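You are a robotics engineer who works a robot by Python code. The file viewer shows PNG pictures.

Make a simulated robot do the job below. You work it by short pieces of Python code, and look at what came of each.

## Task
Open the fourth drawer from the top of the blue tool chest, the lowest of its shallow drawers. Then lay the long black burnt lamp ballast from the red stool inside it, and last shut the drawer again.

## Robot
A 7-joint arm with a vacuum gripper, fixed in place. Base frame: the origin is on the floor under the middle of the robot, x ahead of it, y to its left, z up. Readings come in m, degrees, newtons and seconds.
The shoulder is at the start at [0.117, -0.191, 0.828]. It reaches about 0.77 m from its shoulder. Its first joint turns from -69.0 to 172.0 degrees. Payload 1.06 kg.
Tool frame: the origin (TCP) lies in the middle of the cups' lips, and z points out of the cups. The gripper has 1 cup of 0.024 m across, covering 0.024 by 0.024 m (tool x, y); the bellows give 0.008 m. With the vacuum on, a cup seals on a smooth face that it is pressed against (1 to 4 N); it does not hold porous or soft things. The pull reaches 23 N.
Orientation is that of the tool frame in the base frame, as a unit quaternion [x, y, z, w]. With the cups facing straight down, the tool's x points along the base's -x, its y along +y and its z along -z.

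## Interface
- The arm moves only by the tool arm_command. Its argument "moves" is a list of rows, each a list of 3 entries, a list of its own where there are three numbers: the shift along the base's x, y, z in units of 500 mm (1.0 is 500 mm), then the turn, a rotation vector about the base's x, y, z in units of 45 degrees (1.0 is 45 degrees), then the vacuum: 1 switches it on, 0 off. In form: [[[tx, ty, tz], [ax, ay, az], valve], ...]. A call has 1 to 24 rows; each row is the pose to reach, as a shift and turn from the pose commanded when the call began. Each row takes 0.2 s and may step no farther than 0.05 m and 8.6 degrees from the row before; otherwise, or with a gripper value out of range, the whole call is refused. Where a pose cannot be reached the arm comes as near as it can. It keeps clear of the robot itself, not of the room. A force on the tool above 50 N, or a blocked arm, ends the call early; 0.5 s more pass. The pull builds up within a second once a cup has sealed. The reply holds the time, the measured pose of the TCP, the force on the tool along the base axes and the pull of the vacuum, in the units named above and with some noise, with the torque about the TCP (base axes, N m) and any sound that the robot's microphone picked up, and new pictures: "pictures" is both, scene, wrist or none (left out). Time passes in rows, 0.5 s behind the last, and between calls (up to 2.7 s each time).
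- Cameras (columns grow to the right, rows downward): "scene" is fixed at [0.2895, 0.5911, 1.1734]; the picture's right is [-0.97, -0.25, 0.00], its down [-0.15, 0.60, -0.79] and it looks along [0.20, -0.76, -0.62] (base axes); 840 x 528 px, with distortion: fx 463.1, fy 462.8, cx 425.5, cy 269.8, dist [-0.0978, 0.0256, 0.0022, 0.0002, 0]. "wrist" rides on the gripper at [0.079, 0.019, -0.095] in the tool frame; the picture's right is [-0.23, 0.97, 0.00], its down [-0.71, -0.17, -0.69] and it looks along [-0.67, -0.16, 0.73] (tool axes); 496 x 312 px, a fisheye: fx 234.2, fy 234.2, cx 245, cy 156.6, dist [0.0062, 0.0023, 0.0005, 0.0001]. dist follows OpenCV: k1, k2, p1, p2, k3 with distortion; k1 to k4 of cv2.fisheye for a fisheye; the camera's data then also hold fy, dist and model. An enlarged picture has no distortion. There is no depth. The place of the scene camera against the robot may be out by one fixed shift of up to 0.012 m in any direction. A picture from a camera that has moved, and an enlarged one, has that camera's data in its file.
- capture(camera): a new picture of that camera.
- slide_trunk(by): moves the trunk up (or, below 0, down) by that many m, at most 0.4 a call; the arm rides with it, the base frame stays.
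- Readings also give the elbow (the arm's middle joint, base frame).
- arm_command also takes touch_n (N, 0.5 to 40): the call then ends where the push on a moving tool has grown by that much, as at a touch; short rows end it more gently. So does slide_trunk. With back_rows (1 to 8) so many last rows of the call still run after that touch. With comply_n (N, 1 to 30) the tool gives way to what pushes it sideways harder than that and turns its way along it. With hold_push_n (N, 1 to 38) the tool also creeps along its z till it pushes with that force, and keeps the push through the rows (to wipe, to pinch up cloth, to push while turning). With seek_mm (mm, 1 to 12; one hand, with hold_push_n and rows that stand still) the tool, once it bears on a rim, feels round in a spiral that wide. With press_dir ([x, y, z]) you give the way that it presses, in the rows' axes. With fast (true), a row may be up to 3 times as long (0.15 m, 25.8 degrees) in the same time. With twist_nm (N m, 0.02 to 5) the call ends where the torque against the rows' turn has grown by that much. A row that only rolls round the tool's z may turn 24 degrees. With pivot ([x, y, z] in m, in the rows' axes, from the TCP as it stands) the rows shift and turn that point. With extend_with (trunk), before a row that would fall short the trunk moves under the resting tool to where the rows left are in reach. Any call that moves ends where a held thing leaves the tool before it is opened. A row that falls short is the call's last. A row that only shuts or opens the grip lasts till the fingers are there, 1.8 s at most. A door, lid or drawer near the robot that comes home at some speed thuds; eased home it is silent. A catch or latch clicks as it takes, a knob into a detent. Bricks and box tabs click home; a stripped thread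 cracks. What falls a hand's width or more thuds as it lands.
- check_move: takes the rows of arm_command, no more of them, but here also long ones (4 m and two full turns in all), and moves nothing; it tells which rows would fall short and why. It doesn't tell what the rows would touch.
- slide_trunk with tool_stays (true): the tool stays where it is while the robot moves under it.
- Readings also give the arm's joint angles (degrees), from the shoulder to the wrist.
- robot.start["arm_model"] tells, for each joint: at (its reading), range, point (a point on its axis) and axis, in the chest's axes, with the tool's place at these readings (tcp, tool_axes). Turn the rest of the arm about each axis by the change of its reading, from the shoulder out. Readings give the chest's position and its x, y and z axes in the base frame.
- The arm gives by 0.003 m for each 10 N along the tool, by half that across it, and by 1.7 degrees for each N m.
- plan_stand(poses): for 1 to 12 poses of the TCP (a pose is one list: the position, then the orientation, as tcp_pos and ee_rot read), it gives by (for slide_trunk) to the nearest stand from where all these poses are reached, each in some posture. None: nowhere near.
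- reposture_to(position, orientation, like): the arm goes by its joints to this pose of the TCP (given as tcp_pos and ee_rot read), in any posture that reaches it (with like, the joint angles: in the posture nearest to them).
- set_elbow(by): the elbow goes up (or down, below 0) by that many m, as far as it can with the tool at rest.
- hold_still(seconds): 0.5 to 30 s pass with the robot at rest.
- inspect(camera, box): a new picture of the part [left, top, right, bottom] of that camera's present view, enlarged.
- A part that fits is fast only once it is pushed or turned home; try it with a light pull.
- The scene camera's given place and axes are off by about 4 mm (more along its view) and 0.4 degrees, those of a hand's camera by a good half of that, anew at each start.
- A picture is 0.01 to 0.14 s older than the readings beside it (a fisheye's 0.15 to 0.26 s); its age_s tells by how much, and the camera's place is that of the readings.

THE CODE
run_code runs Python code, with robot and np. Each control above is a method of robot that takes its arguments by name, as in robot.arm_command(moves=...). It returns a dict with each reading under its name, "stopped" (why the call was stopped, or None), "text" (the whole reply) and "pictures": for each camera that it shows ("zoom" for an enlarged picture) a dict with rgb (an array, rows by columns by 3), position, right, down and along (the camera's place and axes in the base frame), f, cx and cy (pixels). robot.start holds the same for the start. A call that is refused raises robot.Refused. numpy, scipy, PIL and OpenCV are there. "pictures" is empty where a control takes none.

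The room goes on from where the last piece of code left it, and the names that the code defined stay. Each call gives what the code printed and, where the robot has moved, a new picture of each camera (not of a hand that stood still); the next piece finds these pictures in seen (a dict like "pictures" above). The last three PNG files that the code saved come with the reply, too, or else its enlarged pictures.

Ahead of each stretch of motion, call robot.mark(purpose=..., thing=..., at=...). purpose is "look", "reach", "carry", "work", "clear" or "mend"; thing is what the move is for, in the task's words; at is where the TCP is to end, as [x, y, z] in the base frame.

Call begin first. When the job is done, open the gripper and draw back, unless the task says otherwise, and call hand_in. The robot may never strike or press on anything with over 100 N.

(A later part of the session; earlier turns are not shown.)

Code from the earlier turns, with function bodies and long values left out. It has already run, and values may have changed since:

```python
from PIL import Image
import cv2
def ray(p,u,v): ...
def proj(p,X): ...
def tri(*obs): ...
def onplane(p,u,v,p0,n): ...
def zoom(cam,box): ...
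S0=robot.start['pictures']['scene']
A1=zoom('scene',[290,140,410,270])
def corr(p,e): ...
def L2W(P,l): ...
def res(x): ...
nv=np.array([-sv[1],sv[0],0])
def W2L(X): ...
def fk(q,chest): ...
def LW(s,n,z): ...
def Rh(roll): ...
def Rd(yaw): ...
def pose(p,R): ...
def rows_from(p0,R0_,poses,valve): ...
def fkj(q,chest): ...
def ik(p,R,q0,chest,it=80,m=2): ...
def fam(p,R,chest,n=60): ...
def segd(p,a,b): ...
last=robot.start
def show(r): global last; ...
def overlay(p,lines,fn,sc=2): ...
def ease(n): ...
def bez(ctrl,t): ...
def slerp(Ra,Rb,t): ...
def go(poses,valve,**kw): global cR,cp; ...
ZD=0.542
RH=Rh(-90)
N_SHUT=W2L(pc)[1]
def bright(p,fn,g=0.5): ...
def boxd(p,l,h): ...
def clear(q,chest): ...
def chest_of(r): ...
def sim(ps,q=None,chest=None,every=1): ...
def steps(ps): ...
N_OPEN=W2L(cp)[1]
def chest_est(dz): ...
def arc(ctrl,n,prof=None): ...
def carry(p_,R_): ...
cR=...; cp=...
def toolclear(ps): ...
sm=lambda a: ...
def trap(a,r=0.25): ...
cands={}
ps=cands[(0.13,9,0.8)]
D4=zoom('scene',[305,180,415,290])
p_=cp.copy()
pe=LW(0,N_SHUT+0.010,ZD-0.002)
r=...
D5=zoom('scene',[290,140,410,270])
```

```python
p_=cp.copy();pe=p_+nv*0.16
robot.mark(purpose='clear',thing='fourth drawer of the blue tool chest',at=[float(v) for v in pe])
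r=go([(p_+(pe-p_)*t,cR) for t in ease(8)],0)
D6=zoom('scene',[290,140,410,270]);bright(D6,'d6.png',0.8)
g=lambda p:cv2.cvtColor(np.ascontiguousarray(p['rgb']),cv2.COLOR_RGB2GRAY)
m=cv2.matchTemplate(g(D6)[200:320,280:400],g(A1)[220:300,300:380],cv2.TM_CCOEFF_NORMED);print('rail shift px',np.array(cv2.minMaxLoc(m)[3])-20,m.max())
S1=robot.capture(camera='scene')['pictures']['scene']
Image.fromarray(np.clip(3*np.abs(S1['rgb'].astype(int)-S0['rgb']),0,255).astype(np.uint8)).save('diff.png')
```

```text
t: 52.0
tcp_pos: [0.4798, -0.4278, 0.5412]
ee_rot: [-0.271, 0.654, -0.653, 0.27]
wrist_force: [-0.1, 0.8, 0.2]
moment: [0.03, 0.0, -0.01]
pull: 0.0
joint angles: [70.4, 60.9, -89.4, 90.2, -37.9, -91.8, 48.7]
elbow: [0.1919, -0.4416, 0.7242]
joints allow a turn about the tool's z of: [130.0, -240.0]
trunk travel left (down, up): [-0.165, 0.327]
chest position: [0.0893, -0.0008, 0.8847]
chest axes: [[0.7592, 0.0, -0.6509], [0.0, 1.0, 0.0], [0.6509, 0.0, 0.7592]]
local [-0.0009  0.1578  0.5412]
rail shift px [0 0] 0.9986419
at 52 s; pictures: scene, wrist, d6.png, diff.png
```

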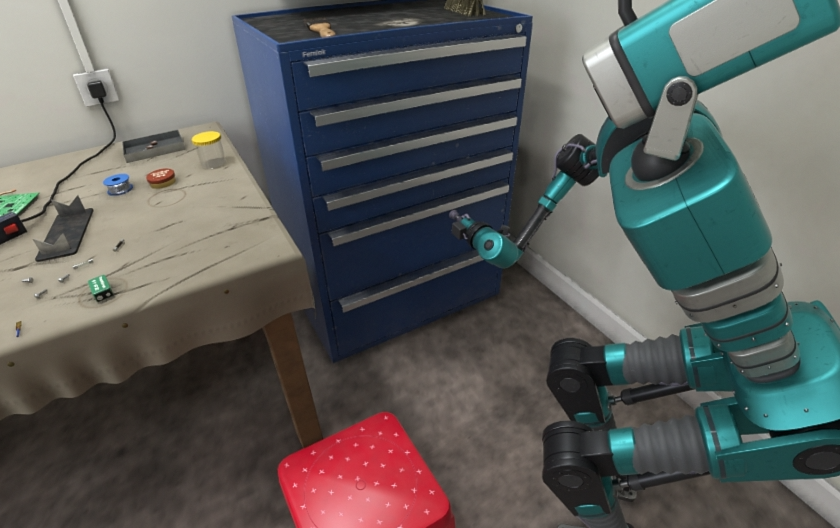

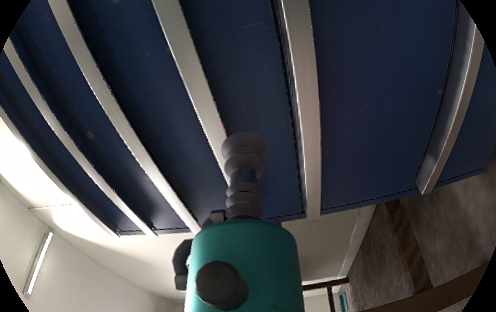

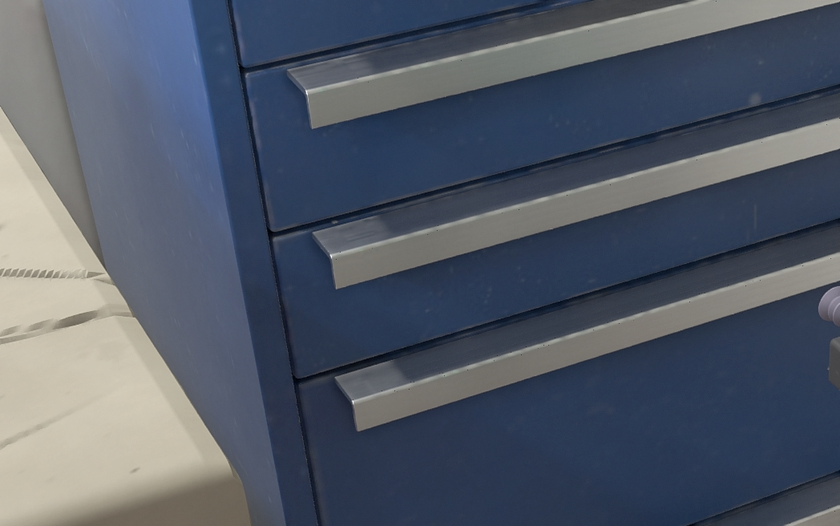

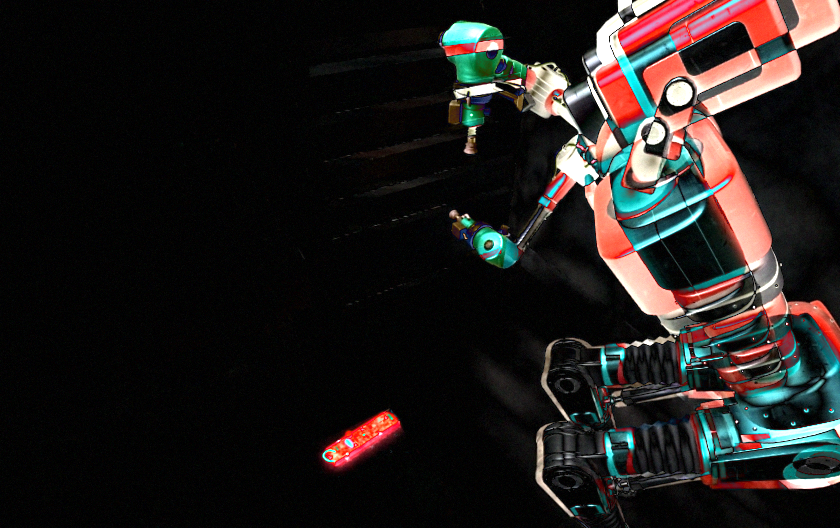

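Request:
hand_in()

```text
Handed in.
```

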